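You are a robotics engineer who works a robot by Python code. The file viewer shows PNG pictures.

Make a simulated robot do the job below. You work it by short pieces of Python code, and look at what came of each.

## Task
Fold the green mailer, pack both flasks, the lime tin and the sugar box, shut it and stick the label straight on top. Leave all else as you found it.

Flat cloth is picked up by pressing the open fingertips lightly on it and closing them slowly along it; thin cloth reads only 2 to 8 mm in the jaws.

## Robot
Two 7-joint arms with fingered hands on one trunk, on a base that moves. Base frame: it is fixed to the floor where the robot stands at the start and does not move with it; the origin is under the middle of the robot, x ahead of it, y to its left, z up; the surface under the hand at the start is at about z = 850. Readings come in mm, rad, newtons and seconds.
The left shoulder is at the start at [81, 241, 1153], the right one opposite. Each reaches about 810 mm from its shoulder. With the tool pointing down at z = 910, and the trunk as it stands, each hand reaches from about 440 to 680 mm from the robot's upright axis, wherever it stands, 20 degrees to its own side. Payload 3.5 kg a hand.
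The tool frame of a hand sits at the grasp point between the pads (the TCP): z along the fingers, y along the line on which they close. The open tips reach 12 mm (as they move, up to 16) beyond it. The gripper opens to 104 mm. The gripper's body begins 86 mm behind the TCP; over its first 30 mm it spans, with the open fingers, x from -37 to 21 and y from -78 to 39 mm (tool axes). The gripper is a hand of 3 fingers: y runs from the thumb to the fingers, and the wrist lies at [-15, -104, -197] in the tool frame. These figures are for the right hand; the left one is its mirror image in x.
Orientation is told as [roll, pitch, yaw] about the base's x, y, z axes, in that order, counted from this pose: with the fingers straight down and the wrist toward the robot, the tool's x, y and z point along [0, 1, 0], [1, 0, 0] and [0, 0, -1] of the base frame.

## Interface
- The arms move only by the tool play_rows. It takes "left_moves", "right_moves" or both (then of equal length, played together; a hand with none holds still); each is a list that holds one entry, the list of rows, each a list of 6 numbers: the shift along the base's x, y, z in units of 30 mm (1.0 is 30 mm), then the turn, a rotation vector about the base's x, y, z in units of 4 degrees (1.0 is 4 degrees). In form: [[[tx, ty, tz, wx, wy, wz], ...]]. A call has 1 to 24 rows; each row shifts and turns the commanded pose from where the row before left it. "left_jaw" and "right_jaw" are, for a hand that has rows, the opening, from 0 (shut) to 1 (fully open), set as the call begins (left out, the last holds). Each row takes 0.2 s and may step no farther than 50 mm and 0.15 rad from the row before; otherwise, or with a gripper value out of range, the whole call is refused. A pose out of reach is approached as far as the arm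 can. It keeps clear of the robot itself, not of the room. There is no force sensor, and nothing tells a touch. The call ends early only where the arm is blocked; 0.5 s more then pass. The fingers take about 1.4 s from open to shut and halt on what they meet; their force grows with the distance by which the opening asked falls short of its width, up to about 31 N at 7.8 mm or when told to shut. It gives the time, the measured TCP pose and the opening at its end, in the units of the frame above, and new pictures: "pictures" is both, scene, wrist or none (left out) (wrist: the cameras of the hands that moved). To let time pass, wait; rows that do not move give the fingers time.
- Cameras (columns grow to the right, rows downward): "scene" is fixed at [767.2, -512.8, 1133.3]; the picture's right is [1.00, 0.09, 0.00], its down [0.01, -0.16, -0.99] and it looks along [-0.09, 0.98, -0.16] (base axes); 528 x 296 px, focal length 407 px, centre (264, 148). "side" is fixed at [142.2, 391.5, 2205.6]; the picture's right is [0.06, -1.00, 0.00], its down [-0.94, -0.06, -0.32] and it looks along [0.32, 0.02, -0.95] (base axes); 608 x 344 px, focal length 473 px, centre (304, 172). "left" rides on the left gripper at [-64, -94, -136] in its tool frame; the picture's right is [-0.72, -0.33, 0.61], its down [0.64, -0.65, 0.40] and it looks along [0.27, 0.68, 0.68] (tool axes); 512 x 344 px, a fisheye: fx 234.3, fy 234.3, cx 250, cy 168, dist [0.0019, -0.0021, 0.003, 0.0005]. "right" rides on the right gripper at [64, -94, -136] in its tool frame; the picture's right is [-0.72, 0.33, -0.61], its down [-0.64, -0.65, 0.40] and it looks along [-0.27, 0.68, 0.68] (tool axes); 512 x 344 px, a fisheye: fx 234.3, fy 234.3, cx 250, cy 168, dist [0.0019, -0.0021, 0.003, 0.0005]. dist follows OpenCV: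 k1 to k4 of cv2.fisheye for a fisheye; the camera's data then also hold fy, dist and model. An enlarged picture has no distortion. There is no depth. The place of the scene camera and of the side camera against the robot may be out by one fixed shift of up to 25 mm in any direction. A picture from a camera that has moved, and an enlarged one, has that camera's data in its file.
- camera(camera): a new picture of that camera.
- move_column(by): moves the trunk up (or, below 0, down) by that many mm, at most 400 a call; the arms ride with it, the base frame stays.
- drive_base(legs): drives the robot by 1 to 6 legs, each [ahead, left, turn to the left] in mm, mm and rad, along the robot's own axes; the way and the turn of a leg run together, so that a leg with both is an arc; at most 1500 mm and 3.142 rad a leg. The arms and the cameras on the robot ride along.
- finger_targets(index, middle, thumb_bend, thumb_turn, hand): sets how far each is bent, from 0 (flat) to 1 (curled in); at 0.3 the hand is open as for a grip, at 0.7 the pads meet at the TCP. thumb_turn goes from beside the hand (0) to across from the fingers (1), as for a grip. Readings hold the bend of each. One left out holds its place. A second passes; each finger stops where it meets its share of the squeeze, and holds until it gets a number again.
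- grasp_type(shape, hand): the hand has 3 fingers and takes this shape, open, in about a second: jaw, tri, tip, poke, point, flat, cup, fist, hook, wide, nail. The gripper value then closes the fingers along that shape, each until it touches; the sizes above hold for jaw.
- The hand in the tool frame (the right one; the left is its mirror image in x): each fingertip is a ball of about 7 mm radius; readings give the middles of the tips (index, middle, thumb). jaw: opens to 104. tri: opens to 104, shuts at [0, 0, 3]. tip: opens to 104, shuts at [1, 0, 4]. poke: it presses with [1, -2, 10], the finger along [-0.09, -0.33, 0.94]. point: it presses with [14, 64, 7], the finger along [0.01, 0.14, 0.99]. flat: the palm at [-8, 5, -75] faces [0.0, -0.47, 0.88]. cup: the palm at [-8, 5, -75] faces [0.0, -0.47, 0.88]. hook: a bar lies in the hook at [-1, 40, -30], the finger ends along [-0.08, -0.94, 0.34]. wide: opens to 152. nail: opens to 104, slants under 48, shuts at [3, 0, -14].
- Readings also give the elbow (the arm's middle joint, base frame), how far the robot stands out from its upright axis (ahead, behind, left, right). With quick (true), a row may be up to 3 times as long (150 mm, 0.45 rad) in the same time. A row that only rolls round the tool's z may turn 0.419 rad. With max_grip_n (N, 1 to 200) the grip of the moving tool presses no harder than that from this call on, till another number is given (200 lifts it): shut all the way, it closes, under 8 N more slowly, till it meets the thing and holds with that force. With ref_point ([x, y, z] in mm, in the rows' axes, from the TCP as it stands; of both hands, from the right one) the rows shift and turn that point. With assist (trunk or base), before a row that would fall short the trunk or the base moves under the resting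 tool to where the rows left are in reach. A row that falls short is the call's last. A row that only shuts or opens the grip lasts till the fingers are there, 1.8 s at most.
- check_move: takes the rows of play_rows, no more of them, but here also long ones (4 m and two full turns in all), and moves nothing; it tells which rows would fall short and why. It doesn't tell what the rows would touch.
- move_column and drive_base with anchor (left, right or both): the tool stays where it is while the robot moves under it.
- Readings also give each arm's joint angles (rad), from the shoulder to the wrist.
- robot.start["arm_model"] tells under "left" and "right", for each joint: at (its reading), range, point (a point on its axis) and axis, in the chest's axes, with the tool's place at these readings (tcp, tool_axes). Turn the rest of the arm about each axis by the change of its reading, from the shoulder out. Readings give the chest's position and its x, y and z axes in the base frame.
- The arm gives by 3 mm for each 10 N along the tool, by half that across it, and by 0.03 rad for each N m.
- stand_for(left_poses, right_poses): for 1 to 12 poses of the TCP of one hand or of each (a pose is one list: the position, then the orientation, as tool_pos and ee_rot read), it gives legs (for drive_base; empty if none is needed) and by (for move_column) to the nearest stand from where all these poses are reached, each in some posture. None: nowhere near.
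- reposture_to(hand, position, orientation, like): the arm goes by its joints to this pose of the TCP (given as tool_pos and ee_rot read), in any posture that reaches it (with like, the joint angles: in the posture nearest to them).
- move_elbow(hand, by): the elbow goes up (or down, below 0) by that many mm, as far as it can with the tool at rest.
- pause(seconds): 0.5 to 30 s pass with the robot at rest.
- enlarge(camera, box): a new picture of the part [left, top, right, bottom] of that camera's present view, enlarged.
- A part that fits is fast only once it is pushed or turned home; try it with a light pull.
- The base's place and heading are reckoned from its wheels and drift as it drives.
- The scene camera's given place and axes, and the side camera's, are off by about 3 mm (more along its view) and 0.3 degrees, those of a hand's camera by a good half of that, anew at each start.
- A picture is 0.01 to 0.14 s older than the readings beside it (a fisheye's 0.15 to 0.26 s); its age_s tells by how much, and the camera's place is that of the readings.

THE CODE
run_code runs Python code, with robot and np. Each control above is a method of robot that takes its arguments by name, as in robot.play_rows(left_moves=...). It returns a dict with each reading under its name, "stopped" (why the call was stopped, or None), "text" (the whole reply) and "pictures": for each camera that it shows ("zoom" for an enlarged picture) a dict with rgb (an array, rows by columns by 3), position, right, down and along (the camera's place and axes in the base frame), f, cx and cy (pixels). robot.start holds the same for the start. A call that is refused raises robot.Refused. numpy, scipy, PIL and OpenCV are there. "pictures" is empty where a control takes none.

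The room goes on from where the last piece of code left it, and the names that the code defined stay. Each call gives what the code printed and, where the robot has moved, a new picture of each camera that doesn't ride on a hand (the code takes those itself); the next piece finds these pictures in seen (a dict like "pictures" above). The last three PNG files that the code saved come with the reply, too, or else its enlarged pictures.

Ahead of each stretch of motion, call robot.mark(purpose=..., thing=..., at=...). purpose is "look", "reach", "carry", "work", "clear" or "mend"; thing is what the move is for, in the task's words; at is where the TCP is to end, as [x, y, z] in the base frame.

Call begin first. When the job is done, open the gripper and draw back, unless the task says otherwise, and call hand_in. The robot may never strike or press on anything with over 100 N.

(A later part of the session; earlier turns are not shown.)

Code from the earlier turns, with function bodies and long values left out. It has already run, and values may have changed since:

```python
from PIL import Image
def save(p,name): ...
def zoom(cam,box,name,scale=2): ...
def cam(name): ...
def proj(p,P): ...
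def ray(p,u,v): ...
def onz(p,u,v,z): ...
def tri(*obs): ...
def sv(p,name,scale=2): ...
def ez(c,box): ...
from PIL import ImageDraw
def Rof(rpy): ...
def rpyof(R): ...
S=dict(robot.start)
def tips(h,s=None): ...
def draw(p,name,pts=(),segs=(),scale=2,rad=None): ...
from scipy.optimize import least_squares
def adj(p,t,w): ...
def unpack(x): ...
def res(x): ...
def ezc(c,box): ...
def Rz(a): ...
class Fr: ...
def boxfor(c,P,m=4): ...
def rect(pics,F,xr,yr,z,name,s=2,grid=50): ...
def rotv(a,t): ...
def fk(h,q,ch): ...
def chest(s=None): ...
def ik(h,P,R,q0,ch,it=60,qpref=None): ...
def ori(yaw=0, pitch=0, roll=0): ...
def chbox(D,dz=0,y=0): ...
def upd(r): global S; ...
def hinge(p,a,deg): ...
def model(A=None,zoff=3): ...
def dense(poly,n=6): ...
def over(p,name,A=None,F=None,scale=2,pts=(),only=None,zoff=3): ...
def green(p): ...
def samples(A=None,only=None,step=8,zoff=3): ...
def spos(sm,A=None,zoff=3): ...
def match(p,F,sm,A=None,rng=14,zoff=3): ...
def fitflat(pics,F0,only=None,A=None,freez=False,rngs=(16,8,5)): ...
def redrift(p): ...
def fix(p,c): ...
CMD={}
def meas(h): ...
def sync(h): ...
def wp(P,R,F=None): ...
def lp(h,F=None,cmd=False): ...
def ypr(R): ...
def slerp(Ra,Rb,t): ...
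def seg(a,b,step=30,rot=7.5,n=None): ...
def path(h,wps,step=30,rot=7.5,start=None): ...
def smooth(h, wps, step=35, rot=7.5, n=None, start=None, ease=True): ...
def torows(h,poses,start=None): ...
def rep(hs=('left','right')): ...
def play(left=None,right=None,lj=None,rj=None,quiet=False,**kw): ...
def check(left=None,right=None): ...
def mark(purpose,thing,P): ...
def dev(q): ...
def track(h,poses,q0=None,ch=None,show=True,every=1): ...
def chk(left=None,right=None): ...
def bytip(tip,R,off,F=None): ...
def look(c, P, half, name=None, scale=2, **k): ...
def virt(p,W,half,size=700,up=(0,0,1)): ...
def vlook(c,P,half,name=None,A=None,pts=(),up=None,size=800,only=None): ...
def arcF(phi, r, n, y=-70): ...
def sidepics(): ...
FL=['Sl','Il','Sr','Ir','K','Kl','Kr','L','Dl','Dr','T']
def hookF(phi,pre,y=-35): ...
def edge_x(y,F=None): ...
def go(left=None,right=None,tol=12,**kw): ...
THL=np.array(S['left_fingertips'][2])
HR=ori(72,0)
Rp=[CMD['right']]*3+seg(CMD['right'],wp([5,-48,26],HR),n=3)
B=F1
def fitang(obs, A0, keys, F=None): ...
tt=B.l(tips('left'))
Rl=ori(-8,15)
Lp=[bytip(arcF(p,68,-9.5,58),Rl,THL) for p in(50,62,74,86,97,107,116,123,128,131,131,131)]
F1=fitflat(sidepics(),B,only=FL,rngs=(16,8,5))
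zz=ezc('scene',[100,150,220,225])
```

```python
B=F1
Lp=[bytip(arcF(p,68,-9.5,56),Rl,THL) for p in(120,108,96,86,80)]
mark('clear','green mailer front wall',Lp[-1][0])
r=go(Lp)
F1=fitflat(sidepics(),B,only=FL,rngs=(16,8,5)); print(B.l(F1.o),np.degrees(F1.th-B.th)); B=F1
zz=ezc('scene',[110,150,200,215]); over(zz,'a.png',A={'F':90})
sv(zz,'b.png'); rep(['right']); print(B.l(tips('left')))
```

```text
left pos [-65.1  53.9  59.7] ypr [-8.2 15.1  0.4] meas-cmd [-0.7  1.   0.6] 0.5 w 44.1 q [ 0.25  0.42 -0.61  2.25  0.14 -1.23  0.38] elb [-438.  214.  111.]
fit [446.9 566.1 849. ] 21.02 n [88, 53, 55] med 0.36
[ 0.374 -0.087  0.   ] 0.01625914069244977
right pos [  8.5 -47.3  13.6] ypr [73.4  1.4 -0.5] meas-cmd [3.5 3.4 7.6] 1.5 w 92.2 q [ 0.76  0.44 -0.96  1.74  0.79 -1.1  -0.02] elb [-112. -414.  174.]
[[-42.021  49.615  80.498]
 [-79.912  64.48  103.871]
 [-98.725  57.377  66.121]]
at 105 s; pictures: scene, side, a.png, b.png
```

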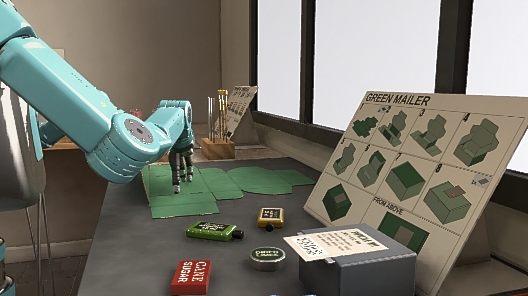

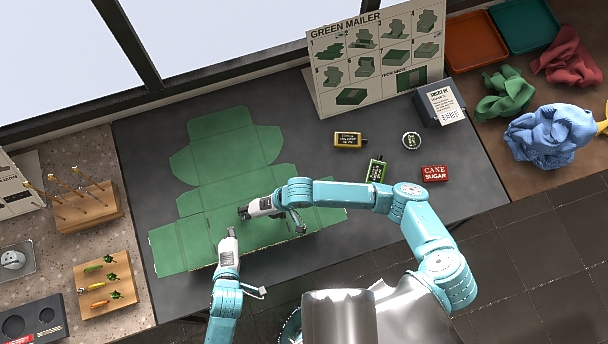

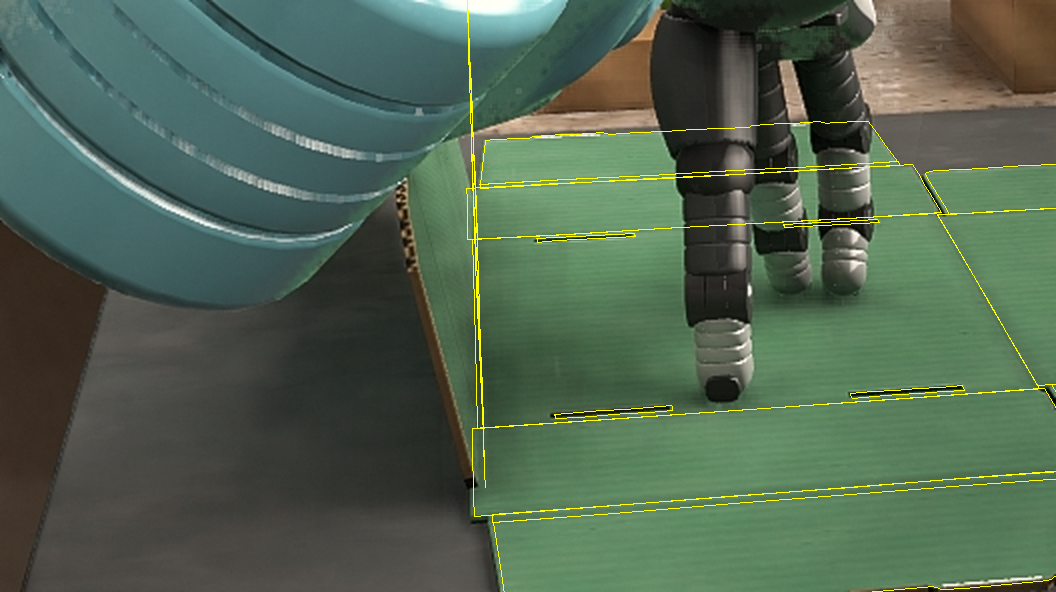

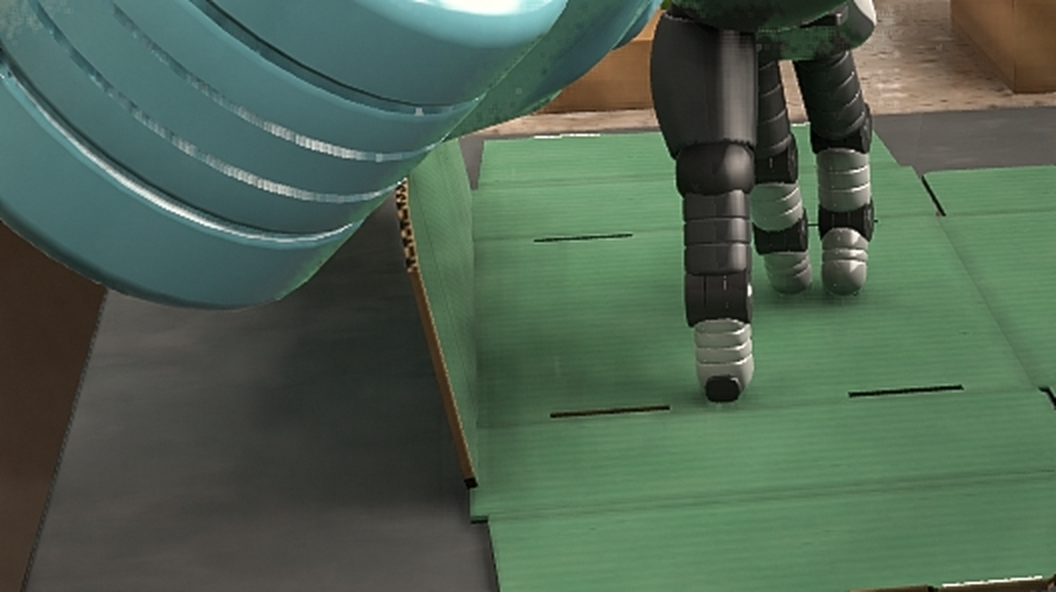

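```python
fitang([(zz,'Fr',3,417/2,269/2),(zz,'Fr',2,476/2,480/2)],{'F':77},['F'])
tt=B.l(tips('left'))
vlook('left',tt[2]+[5,0,4],30,'a.png',pts=tips('left'))
vlook('right',tt[2]+[5,0,4],30,'b.png',pts=tips('left'));
```

```text
{'F': np.float64(77.1)} [ 0.4  2.2  1.  -0.9]
at 107 s; pictures: a.png, b.png
```

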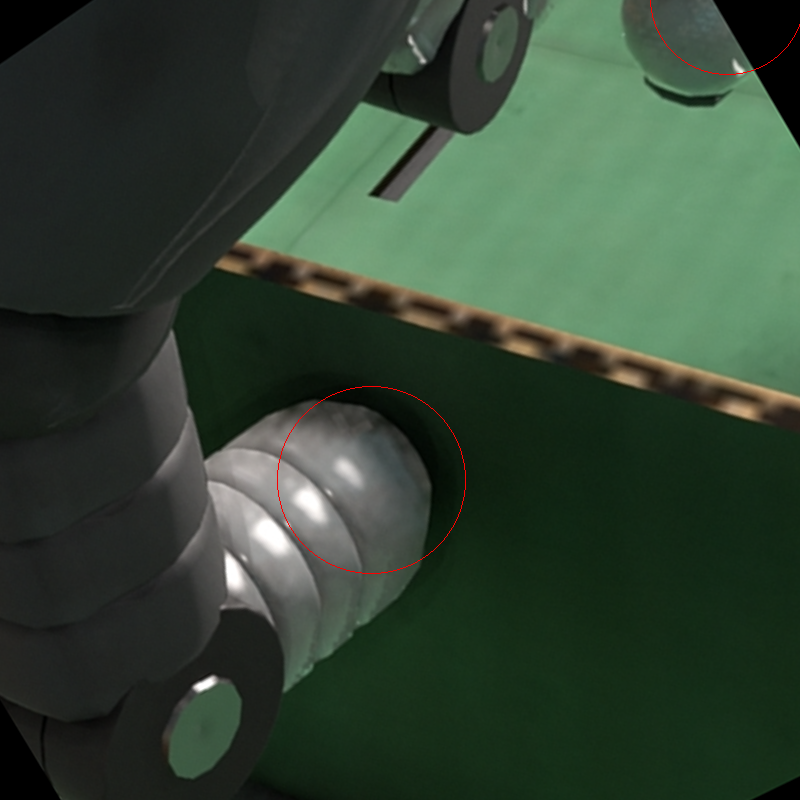

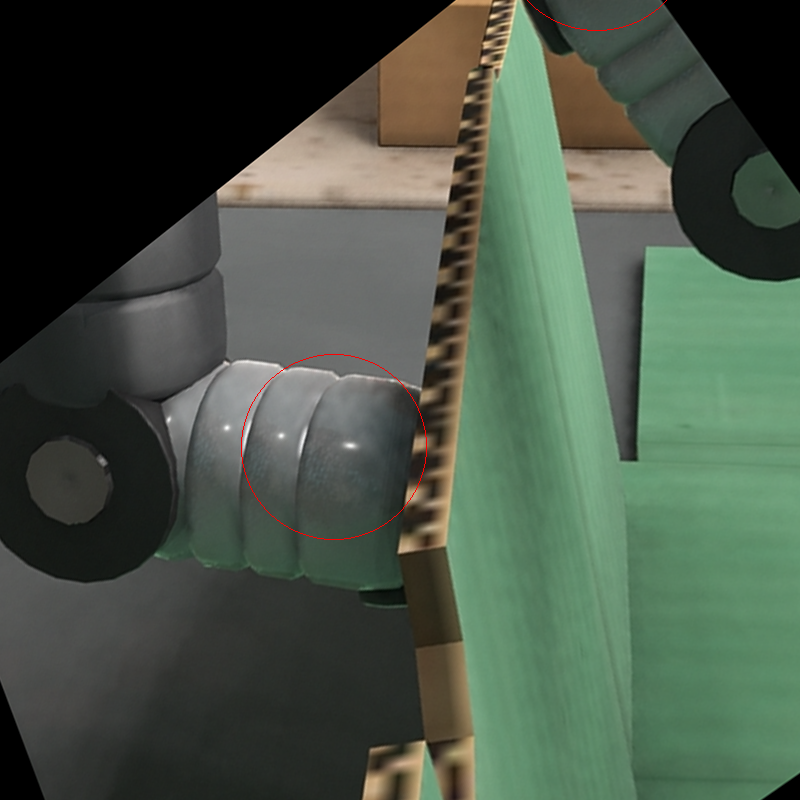

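```python
Lp=[bytip(arcF(p,68,-9.5,56),Rl,THL) for p in(73,66,62)]
r=go(Lp)
zz=ezc('scene',[110,150,200,215]); over(zz,'a.png',A={'F':72})
tt=B.l(tips('left')); print(tt)
vlook('right',tt[2]+[5,0,4],40,'b.png',pts=tips('left'));
```

```text
left pos [-81.8  52.6  48.6] ypr [-8.2 15.1  0.5] meas-cmd [ 1.6 -0.3 -0.8] 0.5 w 43.7 q [ 0.19  0.45 -0.62  2.28  0.11 -1.19  0.4 ] elb [-460.  216.  110.]
[[ -58.421   48.19    69.397]
 [ -96.318   63.022   92.779]
 [-113.937   56.385   55.118]]
at 112 s; pictures: scene, side, a.png, b.png
```

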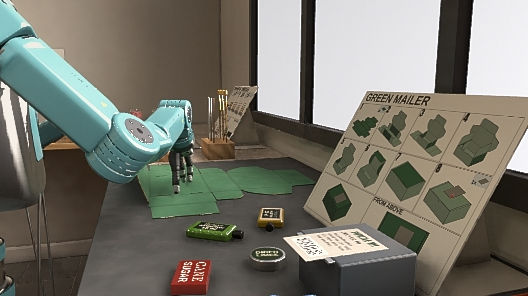

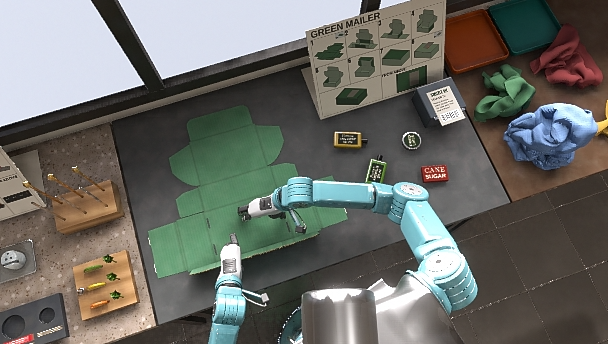

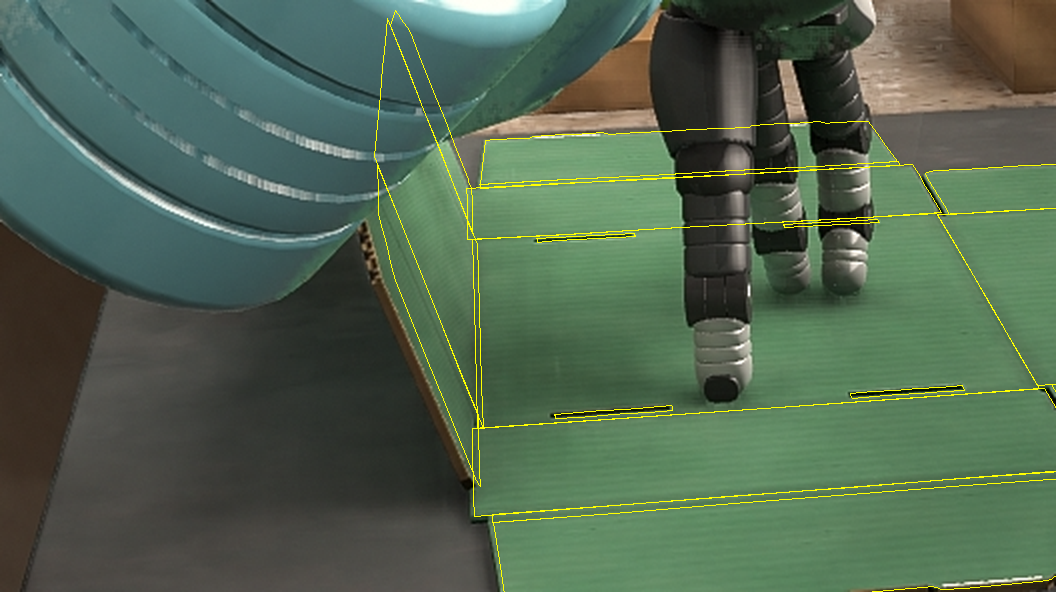

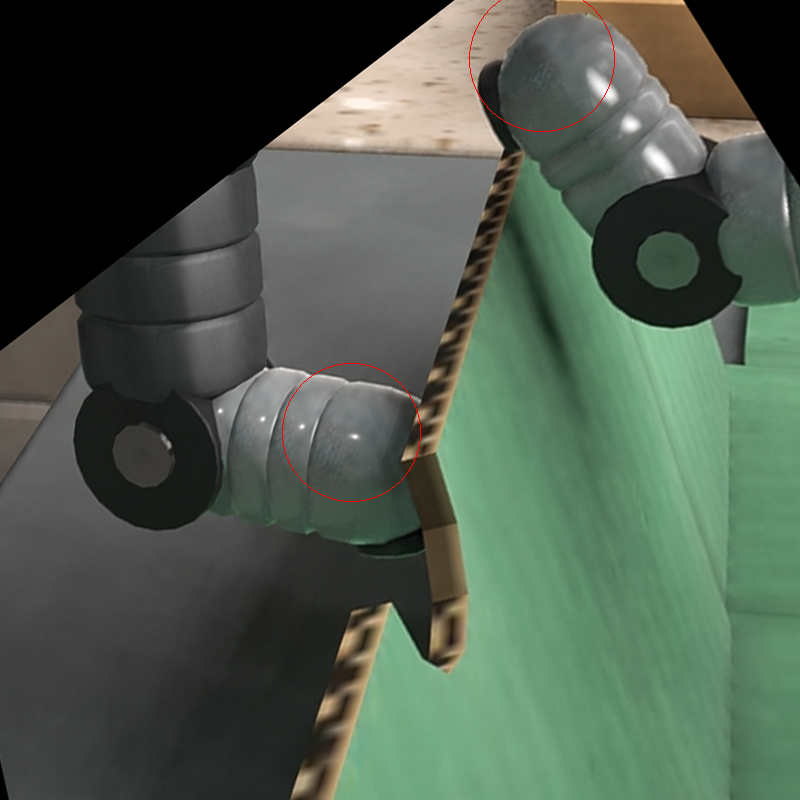

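```python
fitang([(zz,'Fr',3,382/2,284/2)],{'F':70},['F'])
Pr,Rr=lp('right')
HR=ori(78,0)
Rp=smooth('right',[wp([10,-48,24],ori(74,0)),wp([36,-50,24],HR),wp([38,-50,7],HR)],step=12)
mark('work','green mailer front wall',Rp[-1][0])
r=go(right=Rp,rj=1)
Lp=[bytip(arcF(p,68,-9.5-(p>140)*0.7,56),Rl,THL) for p in(72,85,98,111,123,134,144,152,158,162,164)]
mark('work','green mailer front wall',Lp[-1][0])
r=go(Lp)
F1=fitflat(sidepics(),B,only=FL,rngs=(16,8,5)); print(B.l(F1.o),np.degrees(F1.th-B.th)); B=F1
zz=ezc('scene',[110,150,200,215]); over(zz,'a.png',A={'F':160})
print(B.l(tips('left')))
```

```text
{'F': np.float64(69.0)} [0.2 0.4]
right pos [ 40.3 -48.7  12.6] ypr [78.   1.  -0.5] meas-cmd [2.3 1.3 5.6] 1.1 w 101.1 q [ 0.83  0.42 -0.94  1.58  0.95 -1.08 -0.23] elb [ -99. -404.  185.]
left pos [18.5 54.9 39.4] ypr [-8.2 15.1  0.7] meas-cmd [-0.8  1.9 17.1] 0.7 w 44.1 q [ 0.45  0.29 -0.64  1.88  0.19 -1.1   0.31] elb [-375.  194.  116.]
t: 116.2
left_tool_pos: [444.5, 624.0, 888.4]
left_ee_rot: [0.013, -0.263, 0.221]
left_width: 44.1
left_shape: nail
left_bend: [0.62, 0.93, 0.42, 1.0]
left_fingertips: [[-0.9, 28.4, -13.9], [8.6, -3.8, -46.7], [-0.2, -28.1, -16.2]]
left_joint angles: [0.447, 0.29, -0.641, 1.885, 0.19, -1.098, 0.314]
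left_elbow: [27.5, 612.6, 964.6]
right_tool_pos: [500.9, 535.5, 861.7]
right_ee_rot: [-0.013, -0.018, 1.721]
right_width: 95.8
right_shape: jaw
right_bend: [0.31, 0.3, 0.35, 0.97]
right_fingertips: [[6.1, 57.2, 3.1], [-11.3, 60.3, 3.3], [0.0, -60.1, 0.5]]
right_joint angles: [0.834, 0.412, -0.944, 1.574, 0.939, -1.072, -0.223]
right_elbow: [499.3, 155.6, 1034.1]
left joints allow a turn about the
Traceback (most recent call last):
  File "code54", line 10, in <module>
    r=go(Lp)
  File "code41", line 9, in go
    print(r['text'][:700]); raise RuntimeError(h+' is off its aim')
                            ^^^^^^^^^^^^^^^^^^^^^^^^^^^^^^^^^^^^^^^
RuntimeError: left is off its aim
at 116 s; pictures: scene, side
```

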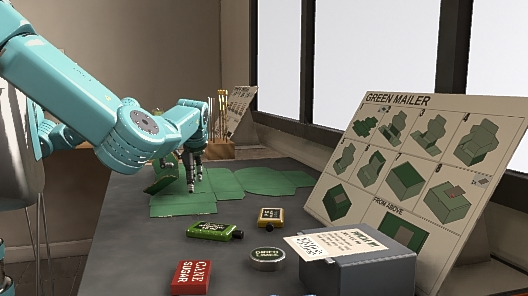

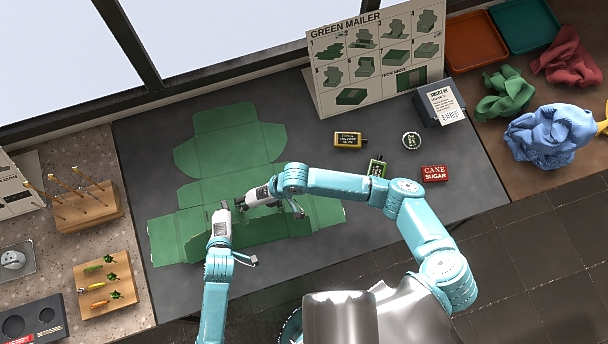

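```python
print(r['text'][650:1500])
zz=ezc('scene',[110,140,210,225]); sv(zz,'a.png')
sv(cam('right'),'b.png'); sv(cam('left'),'c.png')
pS=sidepics()
print(B.l(tips('left')),B.l(tips('right')))
```

```text
.5, 153.6, 1033.5]
right joints allow a turn about the tool's z of: [2.269, -1.396]
trunk travel left (down, up): [-331.0, 423.0]
robot x, y, heading: [83.6, 258.1, 0.673]
stands out: [554.0, 240.0, 429.0, 417.0]
chest position: [111.8, 282.3, 1237.7]
chest axes: [[0.778, 0.6198, -0.1025], [-0.623, 0.7822, 0.0003], [0.0804, 0.0637, 0.9947]]
[[ 41.952  50.349  60.193]
 [  4.041  65.09   83.61 ]
 [-12.522  59.031  47.734]] [[  45.839    9.25    10.551]
 [  63.499    8.535   10.633]
 [  26.535 -106.639   11.118]]
at 119 s; pictures: a.png, b.png, c.png
```

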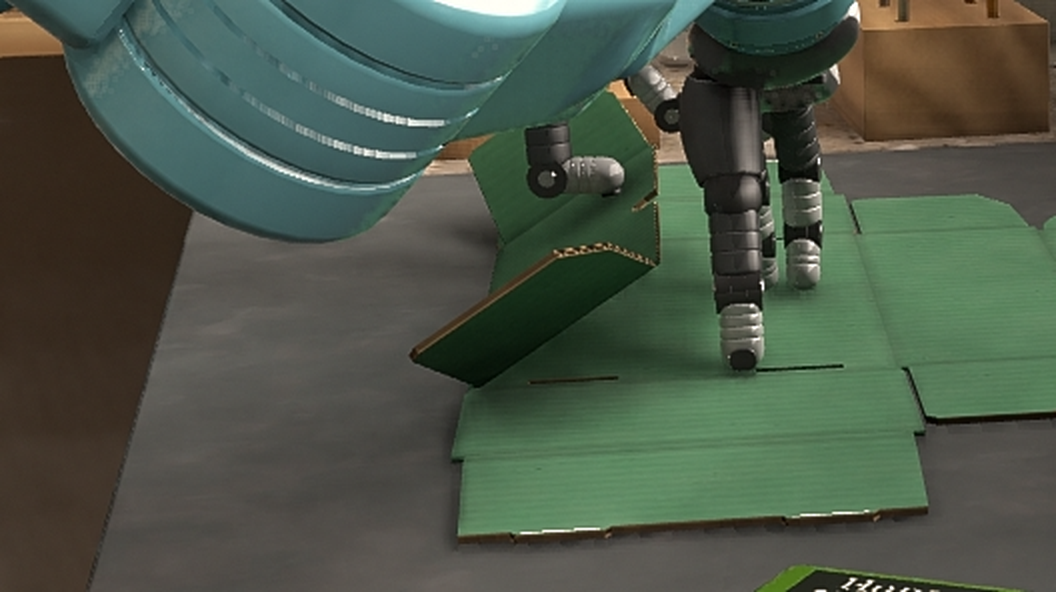

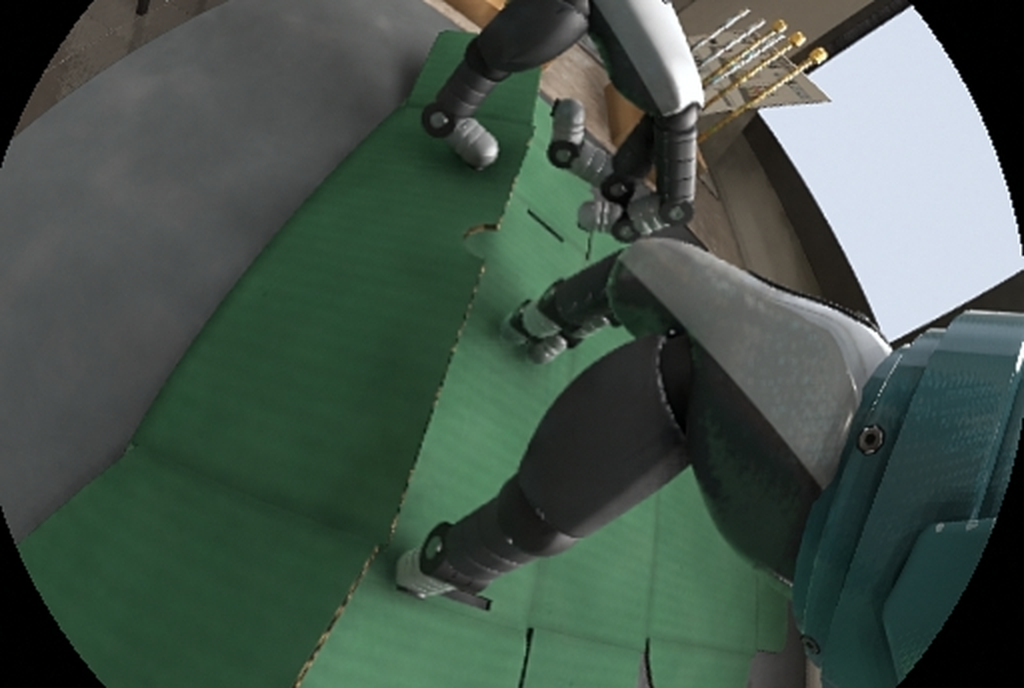

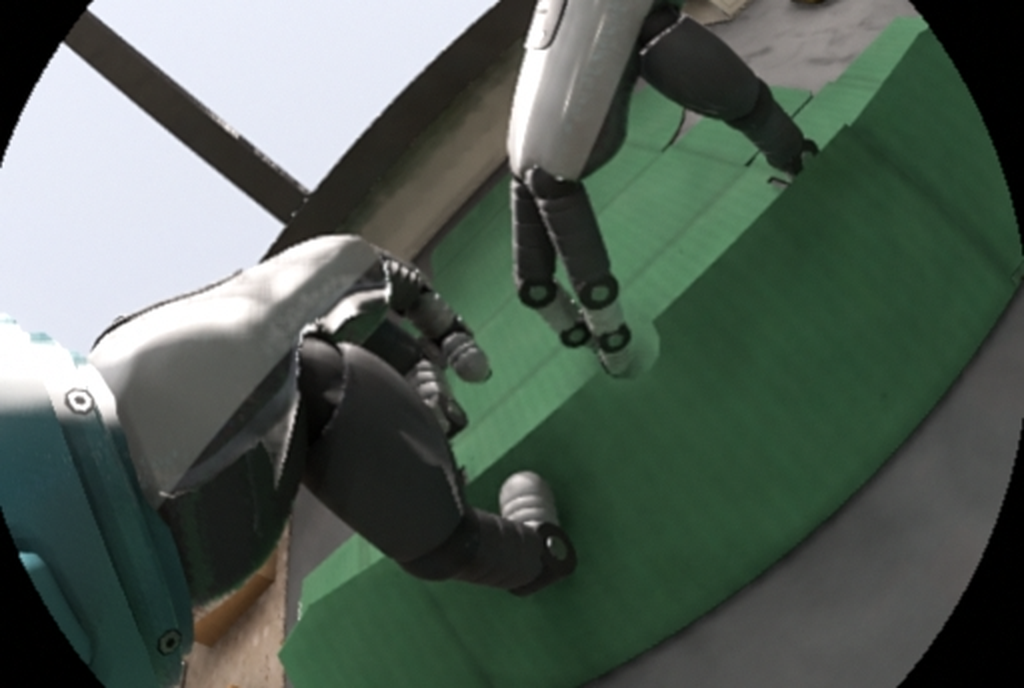

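```python
piv=B.w([26,-106,0]);a=np.radians(-6)
F1=fitflat(pS,Fr(piv+Rz(a)@(B.o-piv),B.th+a),only=FL,rngs=(30,16,8,5)); print(B.l(F1.o),np.degrees(F1.th-B.th)); B=F1
tt=B.l(tips('left'));print(tt)
over(zz,'a.png',A={'F':143,'Fr':-35,'Fl':-35})
Rl=lp('left',cmd=True)[1]; yy=tt[2][1]
Lp=[bytip(tt[2]+[0,0,-8],Rl,THL),bytip(tt[2]+[-2,0,3],Rl,THL)]+[bytip(arcF(p,66,-9.5,yy),Rl,THL) for p in(128,114,100,88,77,68,64)]
mark('mend','green mailer front wall',Lp[-1][0])
r=go(Lp)
F1=fitflat(sidepics(),B,only=FL,rngs=(16,8,5)); print(B.l(F1.o),np.degrees(F1.th-B.th)); B=F1
zz=ezc('scene',[110,140,210,225]); over(zz,'b.png',A={'F':75})
over(ezc('side',[160,180,350,290]),'c.png',A={'F':75})
```

```text
fit [458.7 572.5 849. ] 17.13 n [89, 46, 42] med 0.49
[13.36   1.662  0.   ] -3.8921336230987484
[[ 25.221  50.516  60.193]
 [-13.603  62.65   83.61 ]
 [-29.716  55.481  47.734]]
left pos [-78.2  54.1  50.8] ypr [-3.9 15.4  0.3] meas-cmd [ 2.3 -0.6  1.9] 0.5 w 43.4 q [ 0.24  0.43 -0.6   2.22  0.16 -1.18  0.37] elb [-470.  180.  108.]
fit [458.5 572.6 849. ] 17.1 n [88, 45, 52] med 0.48
[-0.209  0.174  0.   ] -0.03316183978961595
at 123 s; pictures: scene, side, a.png, b.png, c.png
```

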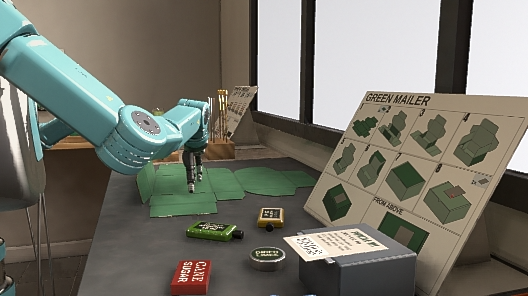

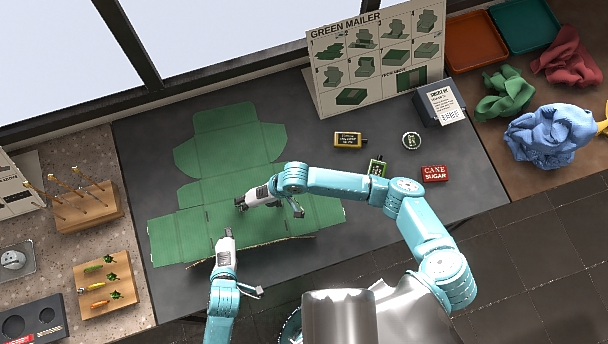

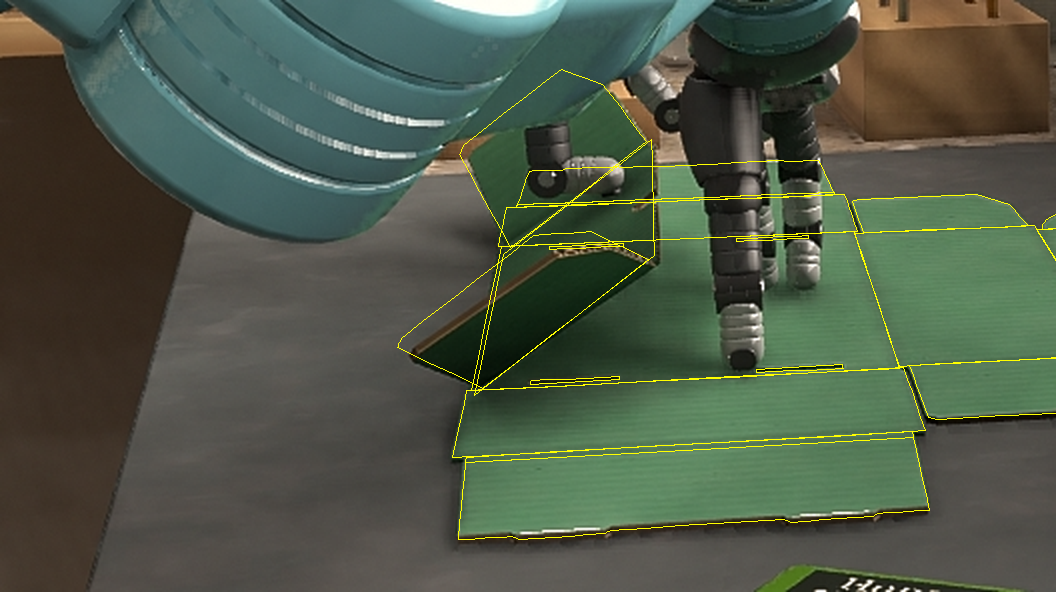

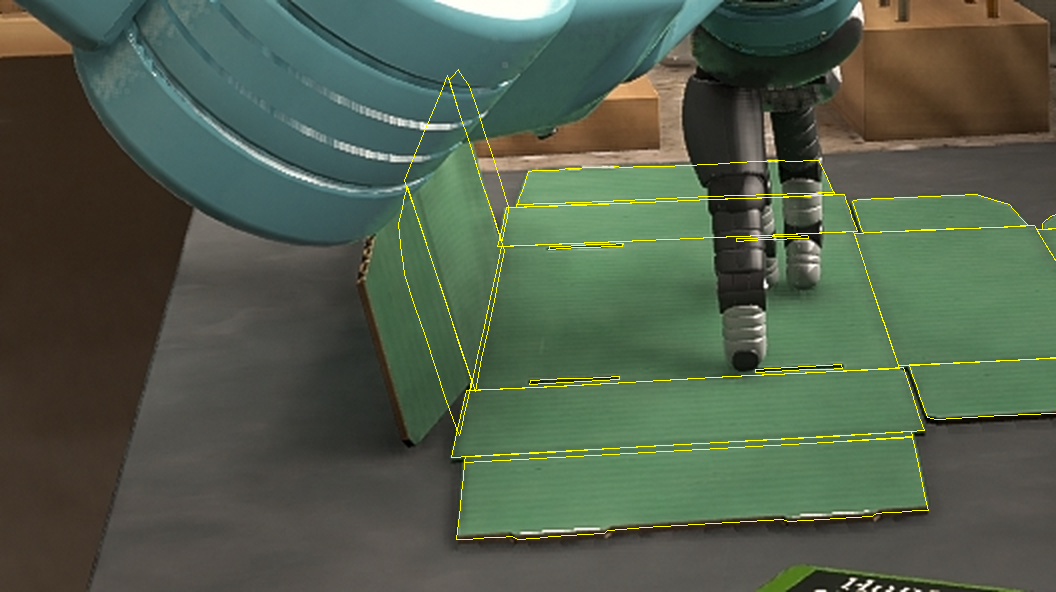

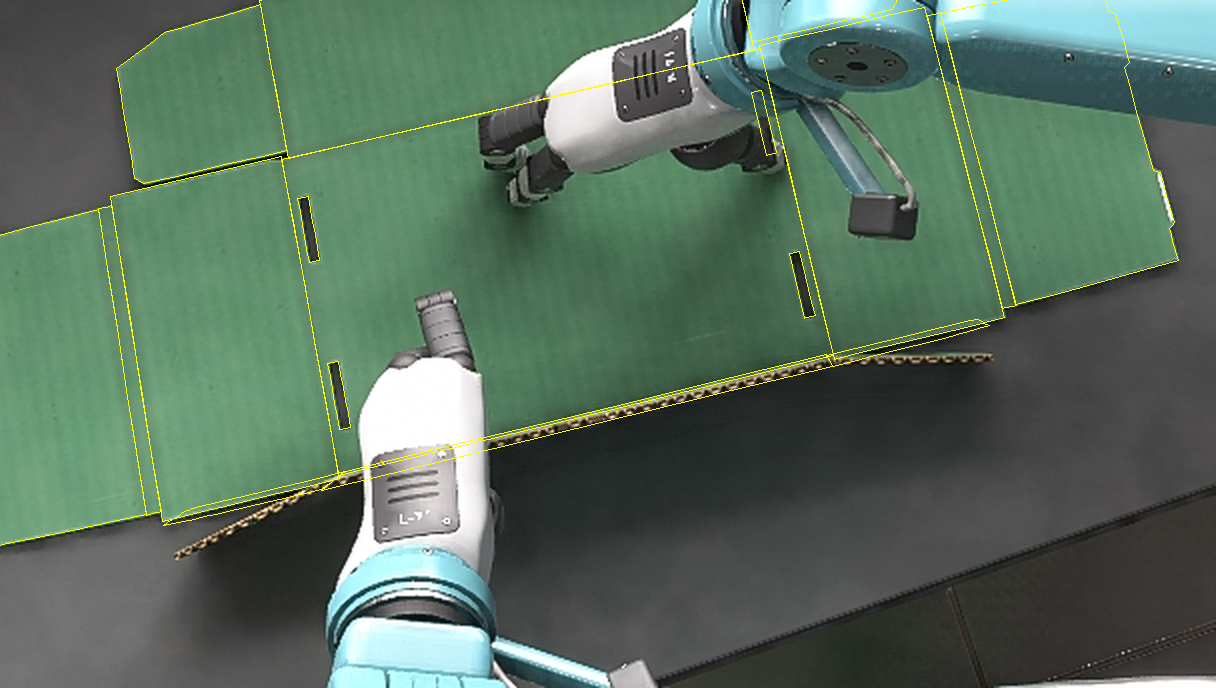

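```python
fitang([(zz,'Fr',3,364/2,283/2),(zz,'Fr',2,415/2,441/2)],{'F':74,'Fr':-14},['F','Fr'])
A={'F':74,'Fr':-14,'Fl':-14}
def handsph(h,tp=None,jaw=None):
    # spheres (x,y,z,r) in the tool frame, right-hand convention, mirrored for the left
    m=1 if h=='right' else -1
    if tp is None: tp=np.array(S[h+'_fingertips'],float)*[m,1,1]
    tp=np.array(tp,float);out=[]
    def chain(pts,rs):
        for a,b,ra,rb in zip(pts[:-1],pts[1:],rs[:-1],rs[1:]):
            a=np.array(a,float);b=np.array(b,float);n=max(2,int(np.linalg.norm(b-a)/9)+1)
            for t in np.linspace(0,1,n): out.append([*(a+(b-a)*t),ra+(rb-ra)*t])
    def mid(a,c,l1,l2,sg):
        a=np.array(a,float);d=c-a;Ld=min(np.linalg.norm(d),l1+l2-.1);u=d/np.linalg.norm(d);x=(l1*l1-l2*l2+Ld*Ld)/(2*Ld);n=np.array([0,u[2],-u[1]]);n/=np.linalg.norm(n)
        return a+u*x+sg*n*np.sqrt(max(0,l1*l1-x*x))
    for mcp,t in(((14,27,-84),tp[0]),((-12,31,-82),tp[1])):
        chain([mcp,mid(mcp,t,49,43,1),t],[11,10,8.5])
    cm=(4,-30,-103);tm=mid(cm,tp[2],54,55,-1);chain([cm,tm,tp[2]],[17,13,9.5])
    for x in(-13,9): chain([(x,24,-88),(x-2,-10,-108),(x-8,-45,-135)],[14,18,24])
    chain([(-15,-62,-146),(-15,-75,-162),(-15,-104,-197)],[40,44,55])
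    chain([(25,-82,-170),(64,-94,-136)],[10,10]);out.append([64,-94,-136,21])
    o=np.array(out);o[:,0]*=m;return o
def wsph(h,pose,tp=None):
    o=handsph(h,tp);return np.c_[pose[0]+o[:,:3]@pose[1].T,o[:,3]]
from matplotlib.path import Path as MP
def pdist(P,poly):
    n=np.cross(poly[1]-poly[0],poly[-1]-poly[0]);n/=np.linalg.norm(n);u=(poly[1]-poly[0])/np.linalg.norm(poly[1]-poly[0]);v=np.cross(n,u)
    q=np.c_[(P-poly[0])@u,(P-poly[0])@v];pp=np.c_[(poly-poly[0])@u,(poly-poly[0])@v];hgt=(P-poly[0])@n
    d=np.full(len(P),1e9)
    for a,b in zip(pp,np.roll(pp,-1,0)):
        t=np.clip((q-a)@(b-a)/((b-a)@(b-a)),0,1);d=np.minimum(d,np.linalg.norm(q-a-t[:,None]*(b-a),axis=1))
    d[MP(pp).contains_points(q)]=0
    return np.hypot(d,hgt)
def clear(h,pose,A,tp=None,F=None,thr=12,T=None,skip=()):
    F=F or B;s=wsph(h,pose,tp);P=F.l(s[:,:3]);o=handsph(h,tp);res={}
    for n,poly in model(A,1.5).items():
        if n.startswith('slot') or n in skip: continue
        if T is not None: poly=poly@T[:3,:3].T+T[:3,3]
        d=pdist(P,poly)-s[:,3]-1.5;i=d.argmin()
        if d[i]<thr: res[n]=(round(float(d[i])),tuple(int(v) for v in o[i,:3]))
    d=P[:,2]-s[:,3];i=d.argmin()
    if d[i]<thr: res['table']=(round(float(d[i])),tuple(int(v) for v in o[i,:3]))
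    return res
def hh(pl,pr,tl=None,tr=None):
    a=wsph('left',pl,tl);b=wsph('right',pr,tr)
    return round(float((np.linalg.norm(a[:,None,:3]-b[None,:,:3],axis=2)-a[:,None,3]-b[None,:,3]).min()))
def drawsph(p,name,ss,scale=2):
    im=Image.fromarray(p['rgb'].astype(np.uint8)); im=im.resize((int(im.width*scale),int(im.height*scale)),Image.LANCZOS);d=ImageDraw.Draw(im)
    for s in ss:
        u,v=proj(p,s[:3])[0]*scale;r=s[3]*p['f']*scale/np.linalg.norm(s[:3]-p['position']);d.ellipse([u-r,v-r,u+r,v+r],outline=(255,0,0))
    im.save(name)
drawsph(ezc('side',[190,150,340,320]),'a.png',np.vstack([wsph(h,meas(h)) for h in('left','right')]))
sc0=fix(robot.start['pictures']['scene'],'scene');sd0=fix(robot.start['pictures']['side'],'side')
for n,a,b in[('board low left',(303,206),(321,120)),('board top left',(365,93),(306,32)),('label box top back right',(416,254),(451,77)),('skewer top',(222,92),(27,185))]:
    X,e=tri((sc0,*a),(sd0,*b));print(n,B.l(X).round(0),e)
for n,(u,v),z in[('green flask',(376,173),20),('yellow flask',(349,140),20),('tin',(412,141),20),('sugar',(434,174),22),('garnish',(109,259),90),('garnish',(115,295),90)]: print(n,B.l(onz(sd0,u,v,849+z)).round(0))
print('robot',B.l([*S['robot x, y, heading'][:2],849]))
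```

```text
{'F': np.float64(76.0), 'Fr': np.float64(-11.3)} [ 0.4  1.  -0.3 -0.4]
Traceback (most recent call last):
  File "code57", line 25, in <module>
    from matplotlib.path import Path as MP
ModuleNotFoundError: No module named 'matplotlib'
at 123 s; pictures: none, as the robot has not moved
```

```python
A={'F':76,'Fr':-12,'Fl':-12}
def pdist(P,poly):
    c=poly.mean(0);n=np.linalg.svd(poly-c)[2];u,v,n=n
    q=np.c_[(P-c)@u,(P-c)@v];pp=np.c_[(poly-c)@u,(poly-c)@v];hgt=(P-c)@n
    d=np.full(len(P),1e9);ins=np.zeros(len(P),bool)
    for a,b in zip(pp,np.roll(pp,-1,0)):
        t=np.clip((q-a)@(b-a)/((b-a)@(b-a)),0,1);d=np.minimum(d,np.linalg.norm(q-a-t[:,None]*(b-a),axis=1))
        ins^=((a[1]>q[:,1])!=(b[1]>q[:,1]))&(q[:,0]<(b[0]-a[0])*(q[:,1]-a[1])/(b[1]-a[1]+1e-12)+a[0])
    d[ins]=0
    return np.hypot(d,hgt)
def clear(h,pose,A,tp=None,F=None,thr=12,T=None,skip=()):
    F=F or B;s=wsph(h,pose,tp);P=F.l(s[:,:3]);o=handsph(h,tp);res={}
    for n,poly in model(A,1.5).items():
        if n.startswith('slot') or n in skip: continue
        if T is not None: poly=poly@T[:3,:3].T+T[:3,3]
        d=pdist(P,poly)-s[:,3]-1.5;i=d.argmin()
        if d[i]<thr: res[n]=(round(float(d[i])),tuple(int(v) for v in o[i,:3]))
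    d=P[:,2]-s[:,3];i=d.argmin()
    if d[i]<thr: res['table']=(round(float(d[i])),tuple(int(v) for v in o[i,:3]))
    return res
def hh(pl,pr,tl=None,tr=None):
    a=wsph('left',pl,tl);b=wsph('right',pr,tr)
    return round(float((np.linalg.norm(a[:,None,:3]-b[None,:,:3],axis=2)-a[:,None,3]-b[None,:,3]).min()))
def drawsph(p,name,ss,scale=2):
    im=Image.fromarray(p['rgb'].astype(np.uint8)); im=im.resize((int(im.width*scale),int(im.height*scale)),Image.LANCZOS);d=ImageDraw.Draw(im)
    for s in ss:
        u,v=proj(p,s[:3])[0]*scale;r=s[3]*p['f']*scale/np.linalg.norm(s[:3]-p['position']);d.ellipse([u-r,v-r,u+r,v+r],outline=(255,0,0))
    im.save(name)
drawsph(ezc('side',[190,150,340,320]),'a.png',np.vstack([wsph(h,meas(h)) for h in('left','right')]))
drawsph(cam('right'),'b.png',wsph('left',meas('left')))
sc0=fix(robot.start['pictures']['scene'],'scene');sd0=fix(robot.start['pictures']['side'],'side')
for n,a,b in[('board low left',(303,206),(321,120)),('board top left',(365,93),(306,32)),('label box top back right',(416,254),(451,77)),('skewer top',(222,92),(27,185))]:
    X,e=tri((sc0,*a),(sd0,*b));print(n,B.l(X).round(0),e)
for n,(u,v),z in[('green flask',(376,173),20),('yellow flask',(349,140),20),('tin',(412,141),20),('sugar',(434,174),22),('garnish',(109,259),90),('garnish',(115,295),90)]: print(n,B.l(onz(sd0,u,v,849+z)).round(0))
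print('robot',B.l([*S['robot x, y, heading'][:2],849]))
```

```text
board low left [ 261. -292.   10.] [1.1, 1.1]
board top left [ 409. -278.  263.] [2.2, 2.2]
label box top back right [ 277. -707.   75.] [0.0, 0.0]
skewer top [163. 493. 243.] [5.6, 5.6]
green flask [  48. -406.   20.]
yellow flask [ 170. -357.   20.]
tin [ 121. -543.   20.]
sugar [   3. -573.   22.]
garnish [-36. 371.  90.]
garnish [-133.  366.   90.]
robot [-450.751 -190.256    0.   ]
at 123 s; pictures: a.png, b.png
```

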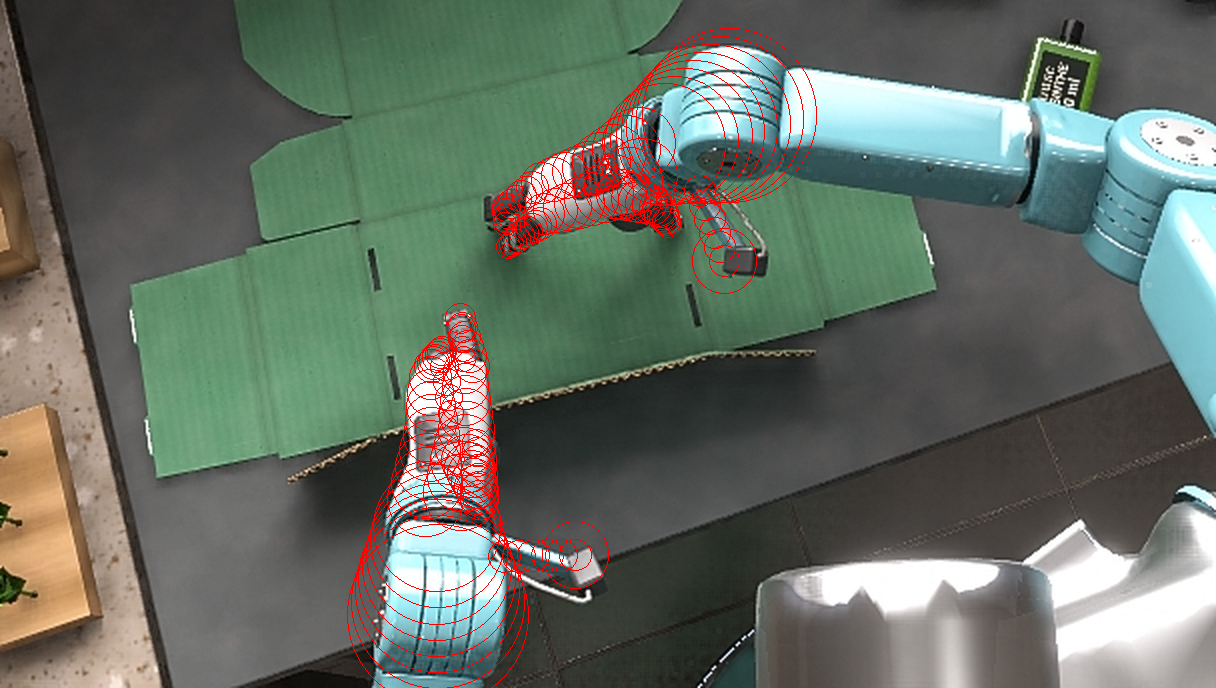

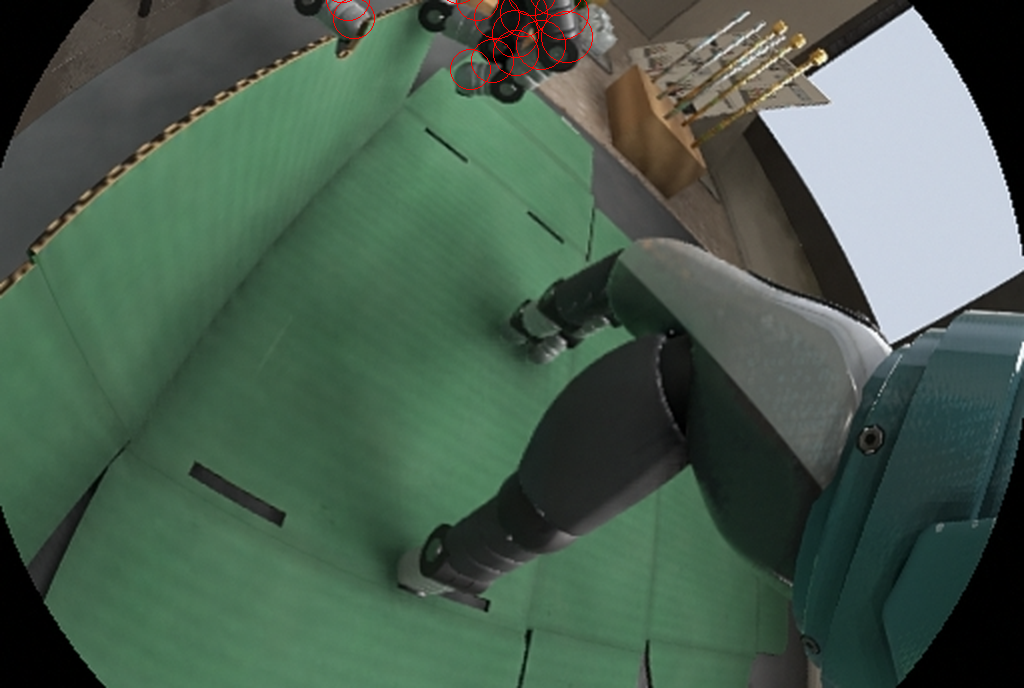

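```python
PIN=np.array([-2,0,-14.])
def oriH(s,rho,psi,h='right'):
    # hand axis points to the box's left (right hand), slanted down by s, yawed by psi, rolled by rho from palm-down
    a=np.array([0,0.6,0.8]);R=ori(90-psi,53.13-s)@rotv(a,np.radians(rho))
    if h=='left': M=np.diag([1,-1,1.]);R=M@R@np.diag([-1,1,1.])
    return R
R=oriH(14,90,0);print('axis',R@[0,.6,.8],'palm',R@[0,-.8,.6],'thumb side',R@[1,0,0])
Lp=smooth('left',[bytip(arcF(76,70,0,48),ori(-2,15),PIN)],n=3)
Rp=smooth('right',[wp([34,-58,40],ori(84,3)),wp([70,-140,95],ori(88,14))],step=30)
mark('reach','green mailer front wall',Lp[-1][0])
r=go(Lp,lj=0,max_grip_n=10)
print(S['left_fingertips'],B.l(tips('left')))
mark('reach','green mailer back wall',B.w([100,-170,70]))
r=go(right=Rp)
r=upd(robot.finger_targets(index=0.25,middle=0.25,thumb_bend=0.3,thumb_turn=0,hand='right'))
print(S['right_fingertips'],S['right_bend'],S['left_width'])
sv(cam('right'),'a.png')
```

```text
axis [ 0.     0.97  -0.242] palm [-1.  0. -0.] thumb side [-0.     0.242  0.97 ]
left pos [-89.2  51.   56.3] ypr [-2.2 15.2  0.3] meas-cmd [0.5 1.2 0.4] 0.4 w 30.4 q [ 0.22  0.43 -0.62  2.27  0.1  -1.23  0.42] elb [-475.  181.  111.]
[[-3.1, 16.4, -14.3], [8.6, -3.8, -46.7], [-0.7, -27.6, -15.4]] [[ -77.306   47.38    74.393]
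 [-104.851   60.012  100.4  ]
 [-119.923   51.456   63.899]]
right pos [  71.2 -140.    96.3] ypr [88.  13.8  0.1] meas-cmd [1.2 0.  1.3] 0.2 w 99.8 q [ 0.79  0.74 -0.71  1.72  1.45 -1.03 -0.61] elb [ -88. -508.  214.]
[[7.0, 66.2, -0.4], [-11.2, 68.3, 2.8], [55.3, -60.4, -11.0]] [0.26, 0.25, 0.26, 0.63] 0.0
at 127 s; pictures: scene, side, a.png
```

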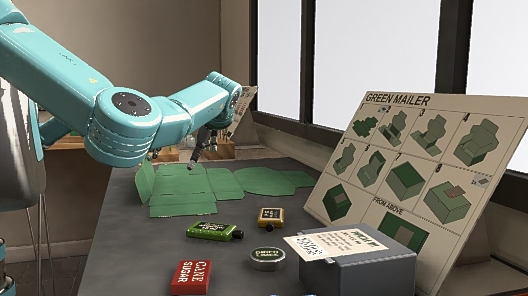

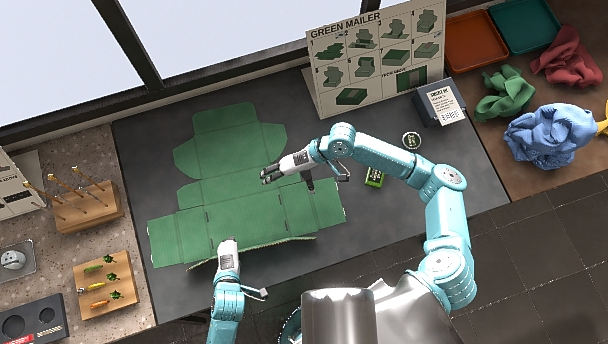

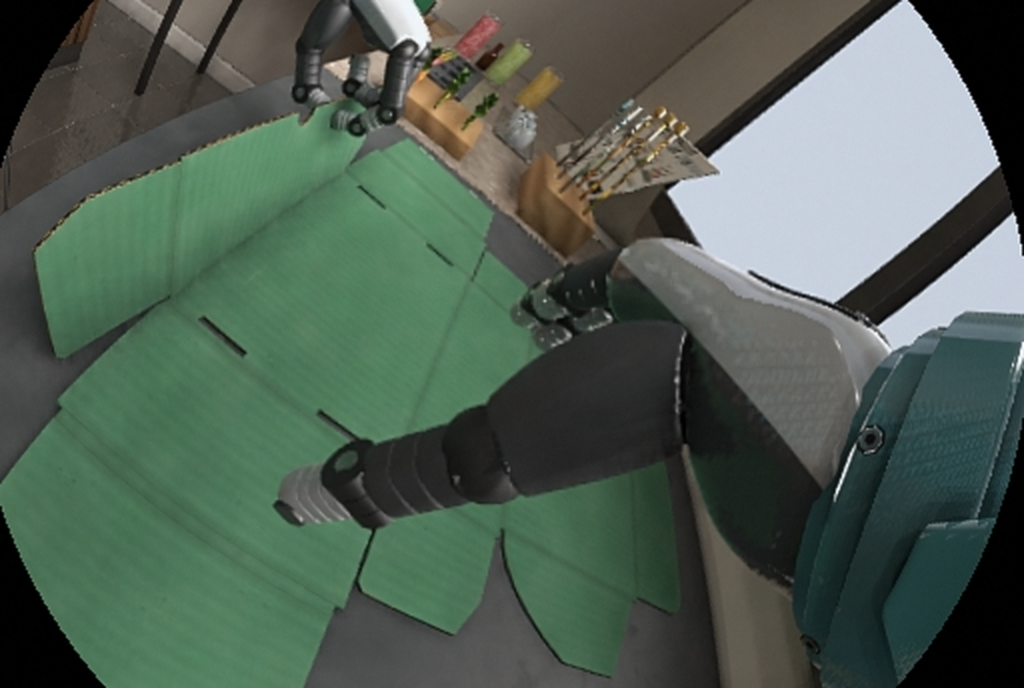

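```python
r=upd(robot.pause(seconds=0.5))
print(S['right_fingertips'],S['right_bend'],S['left_fingertips'],S['left_width']); rep()
F1=fitflat(sidepics(),B,only=FL,rngs=(16,8,5)); print(B.l(F1.o),np.degrees(F1.th-B.th))
drawsph(ezc('side',[230,120,380,220]),'a.png',wsph('right',meas('right')))
sv(cam('right'),'b.png')
vlook('left',arcF(76,70,0,48),35,'c.png',A=A,pts=tips('left'));
```

```text
[[7.0, 66.2, -0.4], [-11.2, 68.3, 2.8], [74.9, -53.6, -24.1]] [0.26, 0.25, 0.34, 0.47] [[-4.0, 2.5, -14.1], [9.2, -1.6, -59.0], [-3.4, -9.9, -15.8]] 0.0
left pos [-87.8  49.2  55.7] ypr [-2.2 15.2  0.3] meas-cmd [ 1.9 -0.6 -0.2] 0.4 w 0.0 q [ 0.22  0.43 -0.62  2.27  0.1  -1.23  0.42] elb [-470.  178.  109.]
right pos [  71.2 -140.1   96.3] ypr [87.8 13.6  0.1] meas-cmd [ 1.2 -0.1  1.3] 0.4 w 125.0 q [ 0.79  0.74 -0.71  1.72  1.45 -1.03 -0.61] elb [ -85. -508.  218.]
fit [457.4 572.1 849. ] 17.28 n [83, 56, 45] med 0.4
[-1.234 -0.157  0.   ] 0.1800657720993979
at 128 s; pictures: scene, side, a.png, b.png, c.png
```

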